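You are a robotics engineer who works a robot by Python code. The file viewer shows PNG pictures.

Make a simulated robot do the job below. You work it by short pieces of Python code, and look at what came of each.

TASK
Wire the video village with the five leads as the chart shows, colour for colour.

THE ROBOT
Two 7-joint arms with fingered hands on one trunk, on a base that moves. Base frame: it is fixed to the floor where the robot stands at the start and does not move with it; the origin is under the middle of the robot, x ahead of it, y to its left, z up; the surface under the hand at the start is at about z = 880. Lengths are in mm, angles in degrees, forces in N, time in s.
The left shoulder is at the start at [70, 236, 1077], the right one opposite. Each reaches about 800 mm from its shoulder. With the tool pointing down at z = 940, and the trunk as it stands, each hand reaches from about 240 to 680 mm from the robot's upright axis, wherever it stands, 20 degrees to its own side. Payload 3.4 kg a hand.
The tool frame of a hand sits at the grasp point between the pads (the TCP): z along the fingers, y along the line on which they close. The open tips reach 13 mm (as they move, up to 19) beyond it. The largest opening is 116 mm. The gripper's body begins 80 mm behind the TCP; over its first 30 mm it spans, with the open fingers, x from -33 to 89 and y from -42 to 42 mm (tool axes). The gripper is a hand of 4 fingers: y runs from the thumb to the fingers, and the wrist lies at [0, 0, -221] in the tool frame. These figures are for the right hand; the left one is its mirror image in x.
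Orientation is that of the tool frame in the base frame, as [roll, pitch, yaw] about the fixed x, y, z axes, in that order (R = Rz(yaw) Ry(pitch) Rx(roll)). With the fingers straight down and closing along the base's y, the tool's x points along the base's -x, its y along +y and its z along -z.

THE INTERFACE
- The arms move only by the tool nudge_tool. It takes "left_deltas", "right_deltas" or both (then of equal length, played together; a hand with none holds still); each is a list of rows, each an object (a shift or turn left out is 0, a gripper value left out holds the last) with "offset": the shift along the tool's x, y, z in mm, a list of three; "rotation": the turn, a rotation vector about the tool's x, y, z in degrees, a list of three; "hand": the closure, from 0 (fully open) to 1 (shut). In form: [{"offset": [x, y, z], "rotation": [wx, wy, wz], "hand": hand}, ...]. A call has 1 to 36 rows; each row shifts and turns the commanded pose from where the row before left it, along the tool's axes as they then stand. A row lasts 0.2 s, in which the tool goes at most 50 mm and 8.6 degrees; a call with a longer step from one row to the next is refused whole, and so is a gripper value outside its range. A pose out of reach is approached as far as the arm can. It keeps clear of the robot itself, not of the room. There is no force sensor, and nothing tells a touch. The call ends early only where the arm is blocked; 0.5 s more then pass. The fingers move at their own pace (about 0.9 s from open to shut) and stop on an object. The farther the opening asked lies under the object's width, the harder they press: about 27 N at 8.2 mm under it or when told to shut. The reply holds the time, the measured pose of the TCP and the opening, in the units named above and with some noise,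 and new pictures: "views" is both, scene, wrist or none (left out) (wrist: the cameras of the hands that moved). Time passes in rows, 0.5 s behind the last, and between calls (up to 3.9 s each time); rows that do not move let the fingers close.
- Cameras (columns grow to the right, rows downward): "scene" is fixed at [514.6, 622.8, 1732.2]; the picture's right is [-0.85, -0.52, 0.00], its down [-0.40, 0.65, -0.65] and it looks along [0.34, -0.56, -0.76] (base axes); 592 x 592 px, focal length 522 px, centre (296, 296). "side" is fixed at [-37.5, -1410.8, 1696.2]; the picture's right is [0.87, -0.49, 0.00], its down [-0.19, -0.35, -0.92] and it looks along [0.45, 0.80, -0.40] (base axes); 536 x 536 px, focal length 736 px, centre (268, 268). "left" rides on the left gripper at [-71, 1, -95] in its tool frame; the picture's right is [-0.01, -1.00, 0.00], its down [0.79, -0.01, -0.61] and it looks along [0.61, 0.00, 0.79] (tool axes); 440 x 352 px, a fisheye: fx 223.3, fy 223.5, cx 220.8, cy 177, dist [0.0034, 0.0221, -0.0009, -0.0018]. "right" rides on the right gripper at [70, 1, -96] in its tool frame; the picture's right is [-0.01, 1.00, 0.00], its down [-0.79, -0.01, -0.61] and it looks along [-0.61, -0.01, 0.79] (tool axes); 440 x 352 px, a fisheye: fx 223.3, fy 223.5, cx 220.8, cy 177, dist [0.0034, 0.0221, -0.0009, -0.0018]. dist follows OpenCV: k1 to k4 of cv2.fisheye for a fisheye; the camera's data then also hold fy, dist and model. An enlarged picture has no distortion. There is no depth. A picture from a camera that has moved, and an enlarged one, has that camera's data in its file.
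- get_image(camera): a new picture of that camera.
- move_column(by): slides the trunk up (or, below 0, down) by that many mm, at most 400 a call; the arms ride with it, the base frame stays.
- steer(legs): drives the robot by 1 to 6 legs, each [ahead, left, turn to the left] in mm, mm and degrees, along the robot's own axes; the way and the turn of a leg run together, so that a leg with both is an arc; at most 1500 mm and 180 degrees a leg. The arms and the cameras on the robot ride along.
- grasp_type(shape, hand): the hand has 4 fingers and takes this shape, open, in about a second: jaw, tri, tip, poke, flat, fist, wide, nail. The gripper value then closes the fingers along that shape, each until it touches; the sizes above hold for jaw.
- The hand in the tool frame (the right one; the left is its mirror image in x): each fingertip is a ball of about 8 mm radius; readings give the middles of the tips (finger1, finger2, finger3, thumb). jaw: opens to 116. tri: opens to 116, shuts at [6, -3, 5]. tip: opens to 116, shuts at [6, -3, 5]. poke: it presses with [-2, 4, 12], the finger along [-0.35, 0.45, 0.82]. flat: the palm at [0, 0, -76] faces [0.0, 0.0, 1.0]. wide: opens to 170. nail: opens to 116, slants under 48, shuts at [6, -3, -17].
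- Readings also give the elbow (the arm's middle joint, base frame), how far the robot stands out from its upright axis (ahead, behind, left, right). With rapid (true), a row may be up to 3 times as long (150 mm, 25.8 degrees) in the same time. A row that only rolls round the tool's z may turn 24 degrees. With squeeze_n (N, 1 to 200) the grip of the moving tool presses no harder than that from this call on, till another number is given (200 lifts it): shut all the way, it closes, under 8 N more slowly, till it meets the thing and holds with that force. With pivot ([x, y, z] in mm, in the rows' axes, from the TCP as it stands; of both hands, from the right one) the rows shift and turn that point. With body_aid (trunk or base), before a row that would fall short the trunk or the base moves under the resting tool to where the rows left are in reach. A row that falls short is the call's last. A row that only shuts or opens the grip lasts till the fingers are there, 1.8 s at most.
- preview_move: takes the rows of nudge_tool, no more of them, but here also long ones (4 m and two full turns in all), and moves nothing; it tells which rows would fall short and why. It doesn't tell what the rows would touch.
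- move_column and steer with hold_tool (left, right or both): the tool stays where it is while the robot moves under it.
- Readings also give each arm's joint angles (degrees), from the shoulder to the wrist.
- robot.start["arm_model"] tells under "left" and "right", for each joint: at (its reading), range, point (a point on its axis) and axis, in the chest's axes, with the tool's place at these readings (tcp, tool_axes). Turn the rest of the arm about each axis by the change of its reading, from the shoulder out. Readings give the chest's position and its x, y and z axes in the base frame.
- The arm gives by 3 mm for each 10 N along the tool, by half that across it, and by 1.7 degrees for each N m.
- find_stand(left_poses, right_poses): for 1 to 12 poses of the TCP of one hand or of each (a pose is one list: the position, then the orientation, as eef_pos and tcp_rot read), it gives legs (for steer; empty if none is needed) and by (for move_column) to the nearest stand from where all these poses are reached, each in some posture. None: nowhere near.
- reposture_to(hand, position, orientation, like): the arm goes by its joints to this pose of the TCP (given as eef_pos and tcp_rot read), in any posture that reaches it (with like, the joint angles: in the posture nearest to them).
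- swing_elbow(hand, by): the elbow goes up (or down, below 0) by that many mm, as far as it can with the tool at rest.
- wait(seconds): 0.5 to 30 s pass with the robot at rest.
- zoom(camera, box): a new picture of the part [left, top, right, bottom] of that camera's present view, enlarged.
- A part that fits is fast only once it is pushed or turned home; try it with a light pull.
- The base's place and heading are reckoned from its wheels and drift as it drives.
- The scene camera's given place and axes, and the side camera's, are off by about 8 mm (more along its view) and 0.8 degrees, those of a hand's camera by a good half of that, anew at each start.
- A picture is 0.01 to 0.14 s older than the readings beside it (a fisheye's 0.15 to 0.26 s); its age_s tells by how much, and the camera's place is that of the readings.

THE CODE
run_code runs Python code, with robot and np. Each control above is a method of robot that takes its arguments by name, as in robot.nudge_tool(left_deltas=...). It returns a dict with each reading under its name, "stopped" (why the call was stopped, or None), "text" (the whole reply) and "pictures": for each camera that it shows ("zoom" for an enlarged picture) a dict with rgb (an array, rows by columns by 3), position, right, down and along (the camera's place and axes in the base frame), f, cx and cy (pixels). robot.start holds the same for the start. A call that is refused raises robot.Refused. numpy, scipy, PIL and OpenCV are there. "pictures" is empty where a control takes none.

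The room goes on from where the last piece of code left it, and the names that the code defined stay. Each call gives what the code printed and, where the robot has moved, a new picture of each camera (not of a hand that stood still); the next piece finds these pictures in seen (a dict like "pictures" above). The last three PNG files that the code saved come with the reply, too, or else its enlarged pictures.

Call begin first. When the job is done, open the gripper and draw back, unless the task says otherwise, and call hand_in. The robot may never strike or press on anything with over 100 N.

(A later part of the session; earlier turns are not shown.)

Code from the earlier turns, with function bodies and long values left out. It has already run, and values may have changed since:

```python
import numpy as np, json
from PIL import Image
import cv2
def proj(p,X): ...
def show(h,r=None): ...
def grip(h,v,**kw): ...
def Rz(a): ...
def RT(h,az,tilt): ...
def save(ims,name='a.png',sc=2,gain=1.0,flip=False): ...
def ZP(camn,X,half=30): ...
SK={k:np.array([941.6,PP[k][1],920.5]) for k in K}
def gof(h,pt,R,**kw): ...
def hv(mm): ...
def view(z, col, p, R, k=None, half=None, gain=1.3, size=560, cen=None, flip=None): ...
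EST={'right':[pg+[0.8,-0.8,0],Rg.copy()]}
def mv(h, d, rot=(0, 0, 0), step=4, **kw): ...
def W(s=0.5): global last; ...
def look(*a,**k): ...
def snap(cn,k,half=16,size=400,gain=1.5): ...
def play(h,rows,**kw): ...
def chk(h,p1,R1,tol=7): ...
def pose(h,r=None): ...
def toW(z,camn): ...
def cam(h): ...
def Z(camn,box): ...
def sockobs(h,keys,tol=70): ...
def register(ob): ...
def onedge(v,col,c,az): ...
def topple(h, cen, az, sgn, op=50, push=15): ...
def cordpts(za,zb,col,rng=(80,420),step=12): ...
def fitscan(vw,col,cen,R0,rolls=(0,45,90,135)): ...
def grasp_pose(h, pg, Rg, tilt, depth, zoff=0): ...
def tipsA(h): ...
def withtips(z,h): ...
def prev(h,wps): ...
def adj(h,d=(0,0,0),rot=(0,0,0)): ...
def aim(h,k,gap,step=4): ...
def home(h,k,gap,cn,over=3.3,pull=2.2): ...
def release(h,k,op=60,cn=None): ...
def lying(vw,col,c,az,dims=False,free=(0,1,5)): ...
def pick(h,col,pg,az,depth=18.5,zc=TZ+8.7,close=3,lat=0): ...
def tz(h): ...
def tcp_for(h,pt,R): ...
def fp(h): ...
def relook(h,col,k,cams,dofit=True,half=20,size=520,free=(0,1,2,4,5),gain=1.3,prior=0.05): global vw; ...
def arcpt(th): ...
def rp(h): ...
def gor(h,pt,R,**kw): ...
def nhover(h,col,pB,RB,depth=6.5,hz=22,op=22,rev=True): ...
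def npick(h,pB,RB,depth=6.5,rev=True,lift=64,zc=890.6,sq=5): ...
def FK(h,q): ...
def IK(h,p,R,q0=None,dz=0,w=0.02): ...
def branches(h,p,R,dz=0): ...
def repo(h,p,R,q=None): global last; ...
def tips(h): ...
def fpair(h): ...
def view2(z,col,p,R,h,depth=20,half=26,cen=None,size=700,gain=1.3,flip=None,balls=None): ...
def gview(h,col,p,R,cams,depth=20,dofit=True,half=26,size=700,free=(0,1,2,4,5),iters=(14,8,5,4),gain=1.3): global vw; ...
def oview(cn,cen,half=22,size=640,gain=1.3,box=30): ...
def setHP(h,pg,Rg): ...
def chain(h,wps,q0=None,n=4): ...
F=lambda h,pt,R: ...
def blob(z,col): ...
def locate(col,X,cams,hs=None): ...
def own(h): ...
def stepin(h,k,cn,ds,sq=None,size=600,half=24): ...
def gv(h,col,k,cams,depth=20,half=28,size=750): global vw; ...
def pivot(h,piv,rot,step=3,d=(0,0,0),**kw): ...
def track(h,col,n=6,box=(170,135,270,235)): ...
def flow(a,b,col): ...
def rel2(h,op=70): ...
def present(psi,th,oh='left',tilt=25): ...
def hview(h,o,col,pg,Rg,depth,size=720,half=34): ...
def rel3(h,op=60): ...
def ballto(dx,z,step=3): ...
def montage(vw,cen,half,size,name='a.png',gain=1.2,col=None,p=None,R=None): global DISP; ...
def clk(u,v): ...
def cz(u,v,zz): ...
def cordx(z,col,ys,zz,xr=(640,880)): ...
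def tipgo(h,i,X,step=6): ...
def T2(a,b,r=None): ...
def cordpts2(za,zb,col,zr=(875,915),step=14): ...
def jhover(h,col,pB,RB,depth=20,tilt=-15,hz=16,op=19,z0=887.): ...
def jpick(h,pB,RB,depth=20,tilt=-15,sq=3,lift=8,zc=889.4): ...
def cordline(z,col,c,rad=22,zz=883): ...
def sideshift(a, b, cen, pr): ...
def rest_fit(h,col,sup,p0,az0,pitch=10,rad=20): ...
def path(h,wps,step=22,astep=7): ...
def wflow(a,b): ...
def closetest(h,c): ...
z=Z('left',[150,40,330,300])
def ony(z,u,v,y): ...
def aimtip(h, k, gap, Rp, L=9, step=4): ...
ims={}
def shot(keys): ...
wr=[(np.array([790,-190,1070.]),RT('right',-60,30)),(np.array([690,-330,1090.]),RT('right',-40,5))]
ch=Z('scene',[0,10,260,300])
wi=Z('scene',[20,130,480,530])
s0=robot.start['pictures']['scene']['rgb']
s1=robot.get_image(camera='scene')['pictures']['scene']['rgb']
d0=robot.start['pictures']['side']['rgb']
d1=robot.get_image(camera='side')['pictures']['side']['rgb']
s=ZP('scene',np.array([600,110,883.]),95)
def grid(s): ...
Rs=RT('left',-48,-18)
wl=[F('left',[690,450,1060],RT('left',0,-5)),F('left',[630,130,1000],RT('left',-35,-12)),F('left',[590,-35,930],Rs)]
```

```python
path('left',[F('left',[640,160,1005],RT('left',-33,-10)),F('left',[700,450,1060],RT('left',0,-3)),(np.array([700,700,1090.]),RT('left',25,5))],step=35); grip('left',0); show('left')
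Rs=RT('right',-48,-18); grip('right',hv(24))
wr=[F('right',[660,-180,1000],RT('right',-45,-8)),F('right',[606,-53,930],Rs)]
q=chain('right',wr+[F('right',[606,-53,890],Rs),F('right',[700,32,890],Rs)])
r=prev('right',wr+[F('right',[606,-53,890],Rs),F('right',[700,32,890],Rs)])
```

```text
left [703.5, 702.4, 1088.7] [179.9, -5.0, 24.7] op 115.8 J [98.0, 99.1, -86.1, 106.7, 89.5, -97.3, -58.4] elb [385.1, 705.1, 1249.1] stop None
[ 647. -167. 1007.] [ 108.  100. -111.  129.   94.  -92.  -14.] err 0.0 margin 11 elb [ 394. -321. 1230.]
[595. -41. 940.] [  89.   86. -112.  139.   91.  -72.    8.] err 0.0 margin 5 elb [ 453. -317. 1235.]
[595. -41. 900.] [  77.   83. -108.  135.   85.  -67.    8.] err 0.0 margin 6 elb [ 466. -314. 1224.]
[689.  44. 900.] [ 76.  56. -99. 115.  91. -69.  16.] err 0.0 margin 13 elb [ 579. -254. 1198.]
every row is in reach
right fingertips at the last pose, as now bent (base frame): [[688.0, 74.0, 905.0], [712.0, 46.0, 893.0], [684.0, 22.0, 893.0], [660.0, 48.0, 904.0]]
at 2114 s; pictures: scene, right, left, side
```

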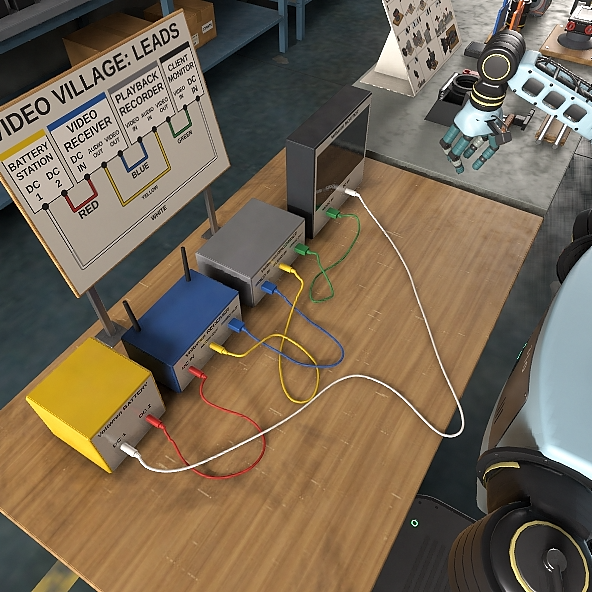

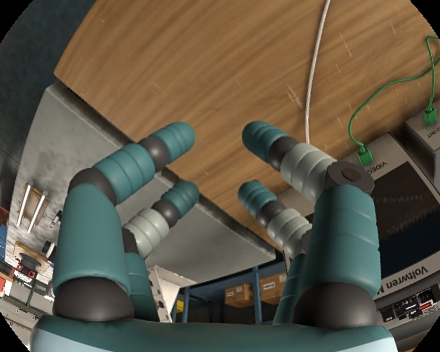

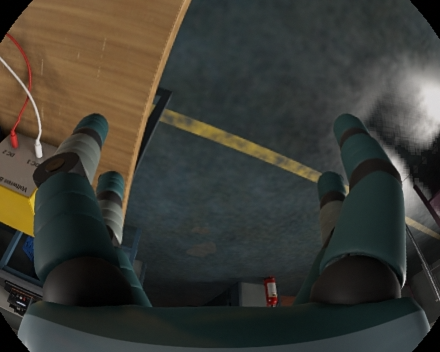

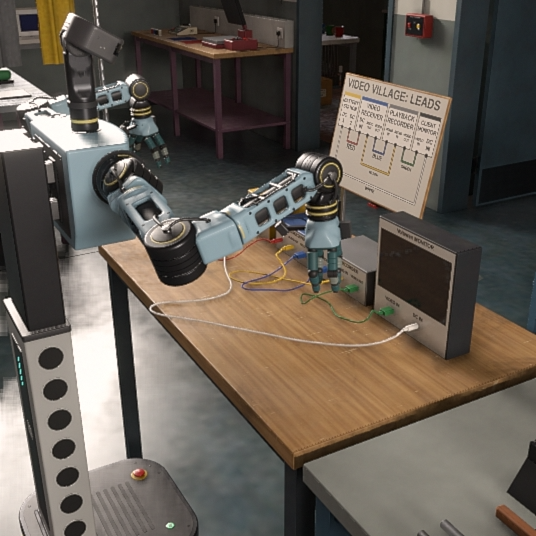

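```python
path('right',wr,step=30); W(0.6)
z=ZP('right',np.array([606,-53,883.]),55); c0,d=cordline(z,'white',[606,-53],rad=22); print(c0,d)
assert np.linalg.norm(c0-[606,-53])<10
gof('right',[606,-53,899],Rs,step=10); W(0.5); EST.pop('right',None)
mv('right',[0,0,890.6-fp('right')[2]],step=3); W(0.5); print(fp('right'))
mv('right',[44,38,0],step=8); mv('right',[42,35,0],step=8); W(0.5); print(fp('right'))
```

```text
[607.29 -50.91] [ 0.62 -0.79]
moved right [ 1.1  -0.09 -5.7 ] asked [ 0.    0.   -6.28] rot [-179.8, -17.9, 131.6] op 23.4
[606.82 -53.16 891.18]
moved right [43.27 37.67  1.  ] asked [44. 38.  0.] rot [-179.8, -17.9, 131.6] op 23.4
moved right [42.2  32.96 -1.  ] asked [42. 35.  0.] rot [-179.8, -17.8, 131.6] op 23.2
[692.3   17.35 891.11]
at 2127 s; pictures: scene, right, side, 3085_zoom.png
```

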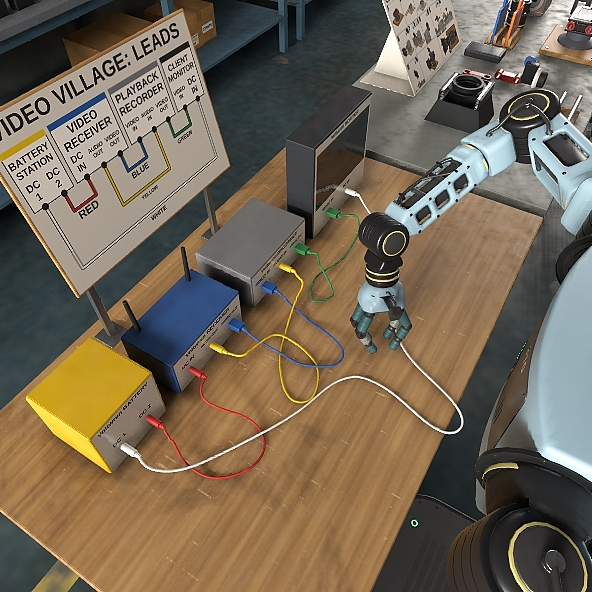

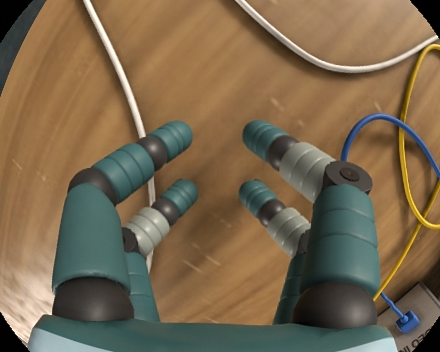

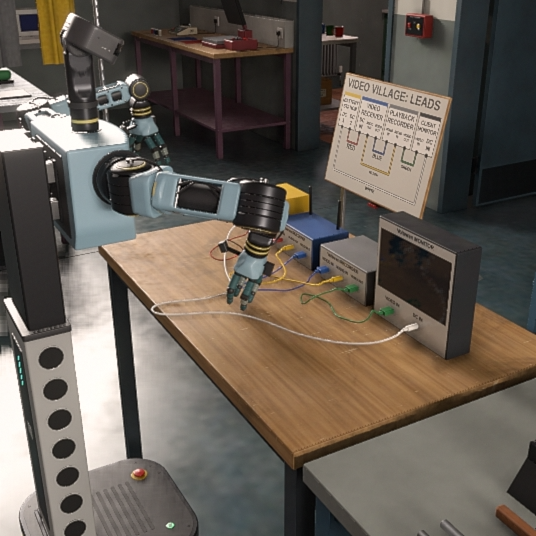

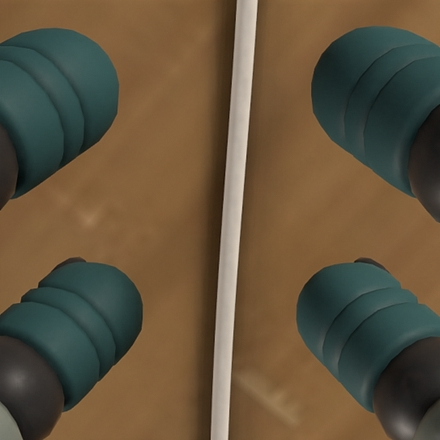

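```python
mv('right',[0,0,60],step=15)
wr=[(np.array([780,-60,1040.]),RT('right',-62,25)),(np.array([835,-150,1025.]),RT('right',-76,50))]
r=prev('right',wr); assert 'every row is in reach' in r['text']
path('right',wr,step=30); shot(['monV','monDC'])
wr=[(np.array([790,-190,1070.]),RT('right',-60,30)),(np.array([690,-330,1090.]),RT('right',-40,5))]
path('right',wr,step=30); grip('right',0,squeeze_n=200); W(3); show('left'); show('right')
row=np.hstack([ims['monV'],ims['monDC'],oview('scene',SK['DC1']-[12,0,0],34,380,box=25)])
Image.fromarray(row).save('a.png'); save([Z('scene',[20,130,480,530])],'b.png',1.7)
```

```text
moved right [-1.71  0.89 60.6 ] asked [ 0.  0. 60.] rot [-179.9, -17.8, 131.6] op 23.2
every row is in reach
right fingertips at the last pose, as now bent (base frame): [[851.0, -135.0, 1007.0], [856.0, -159.0, 1037.0], [818.0, -169.0, 1036.0], [813.0, -145.0, 1008.0]]
left [703.6, 701.3, 1088.0] [179.9, -5.0, 24.7] op 116.0 J [98.3, 99.1, -86.4, 106.6, 89.5, -97.3, -58.3] elb [386.0, 702.8, 1246.8] stop None
right [684.6, -328.3, 1089.8] [179.7, 5.0, 139.6] op 115.9 J [135.2, 105.5, -115.5, 108.7, 81.6, -107.1, -45.5] elb [379.8, -315.5, 1204.7] stop None
at 2139 s; pictures: scene, right, side, a.png, b.png
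```

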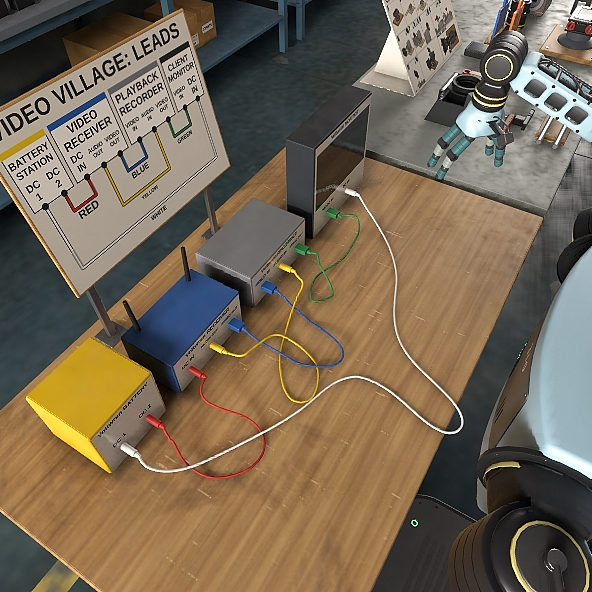

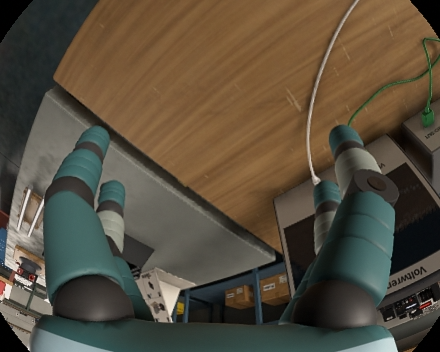

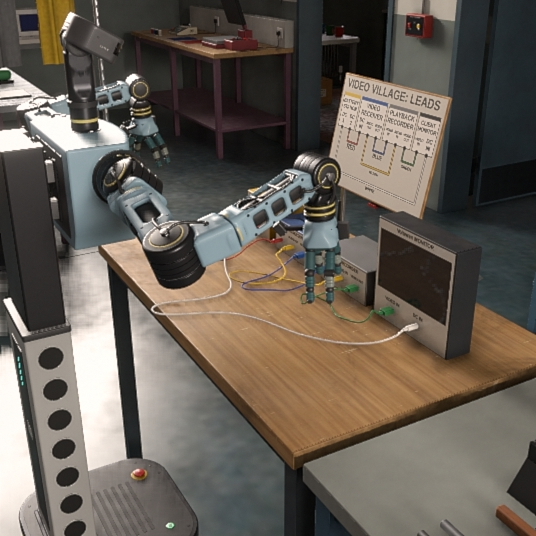

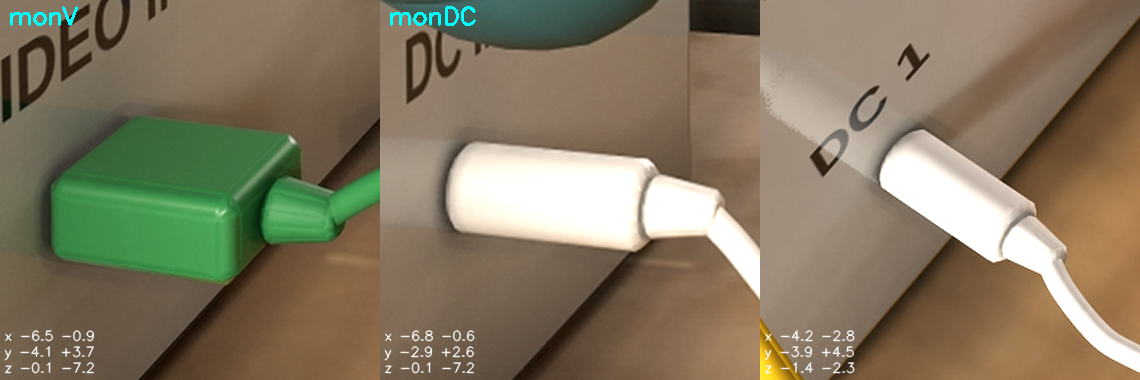

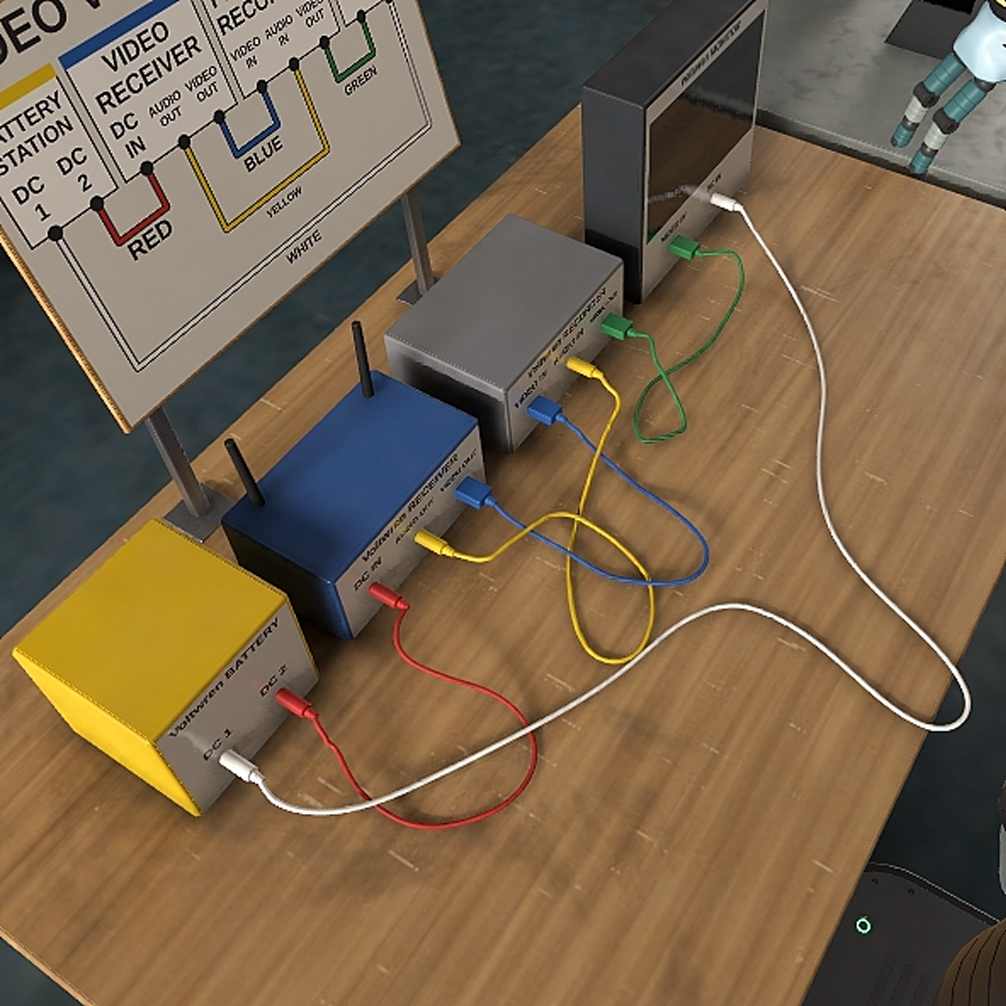

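Request:
hand_in()

```text
Handed in.
```

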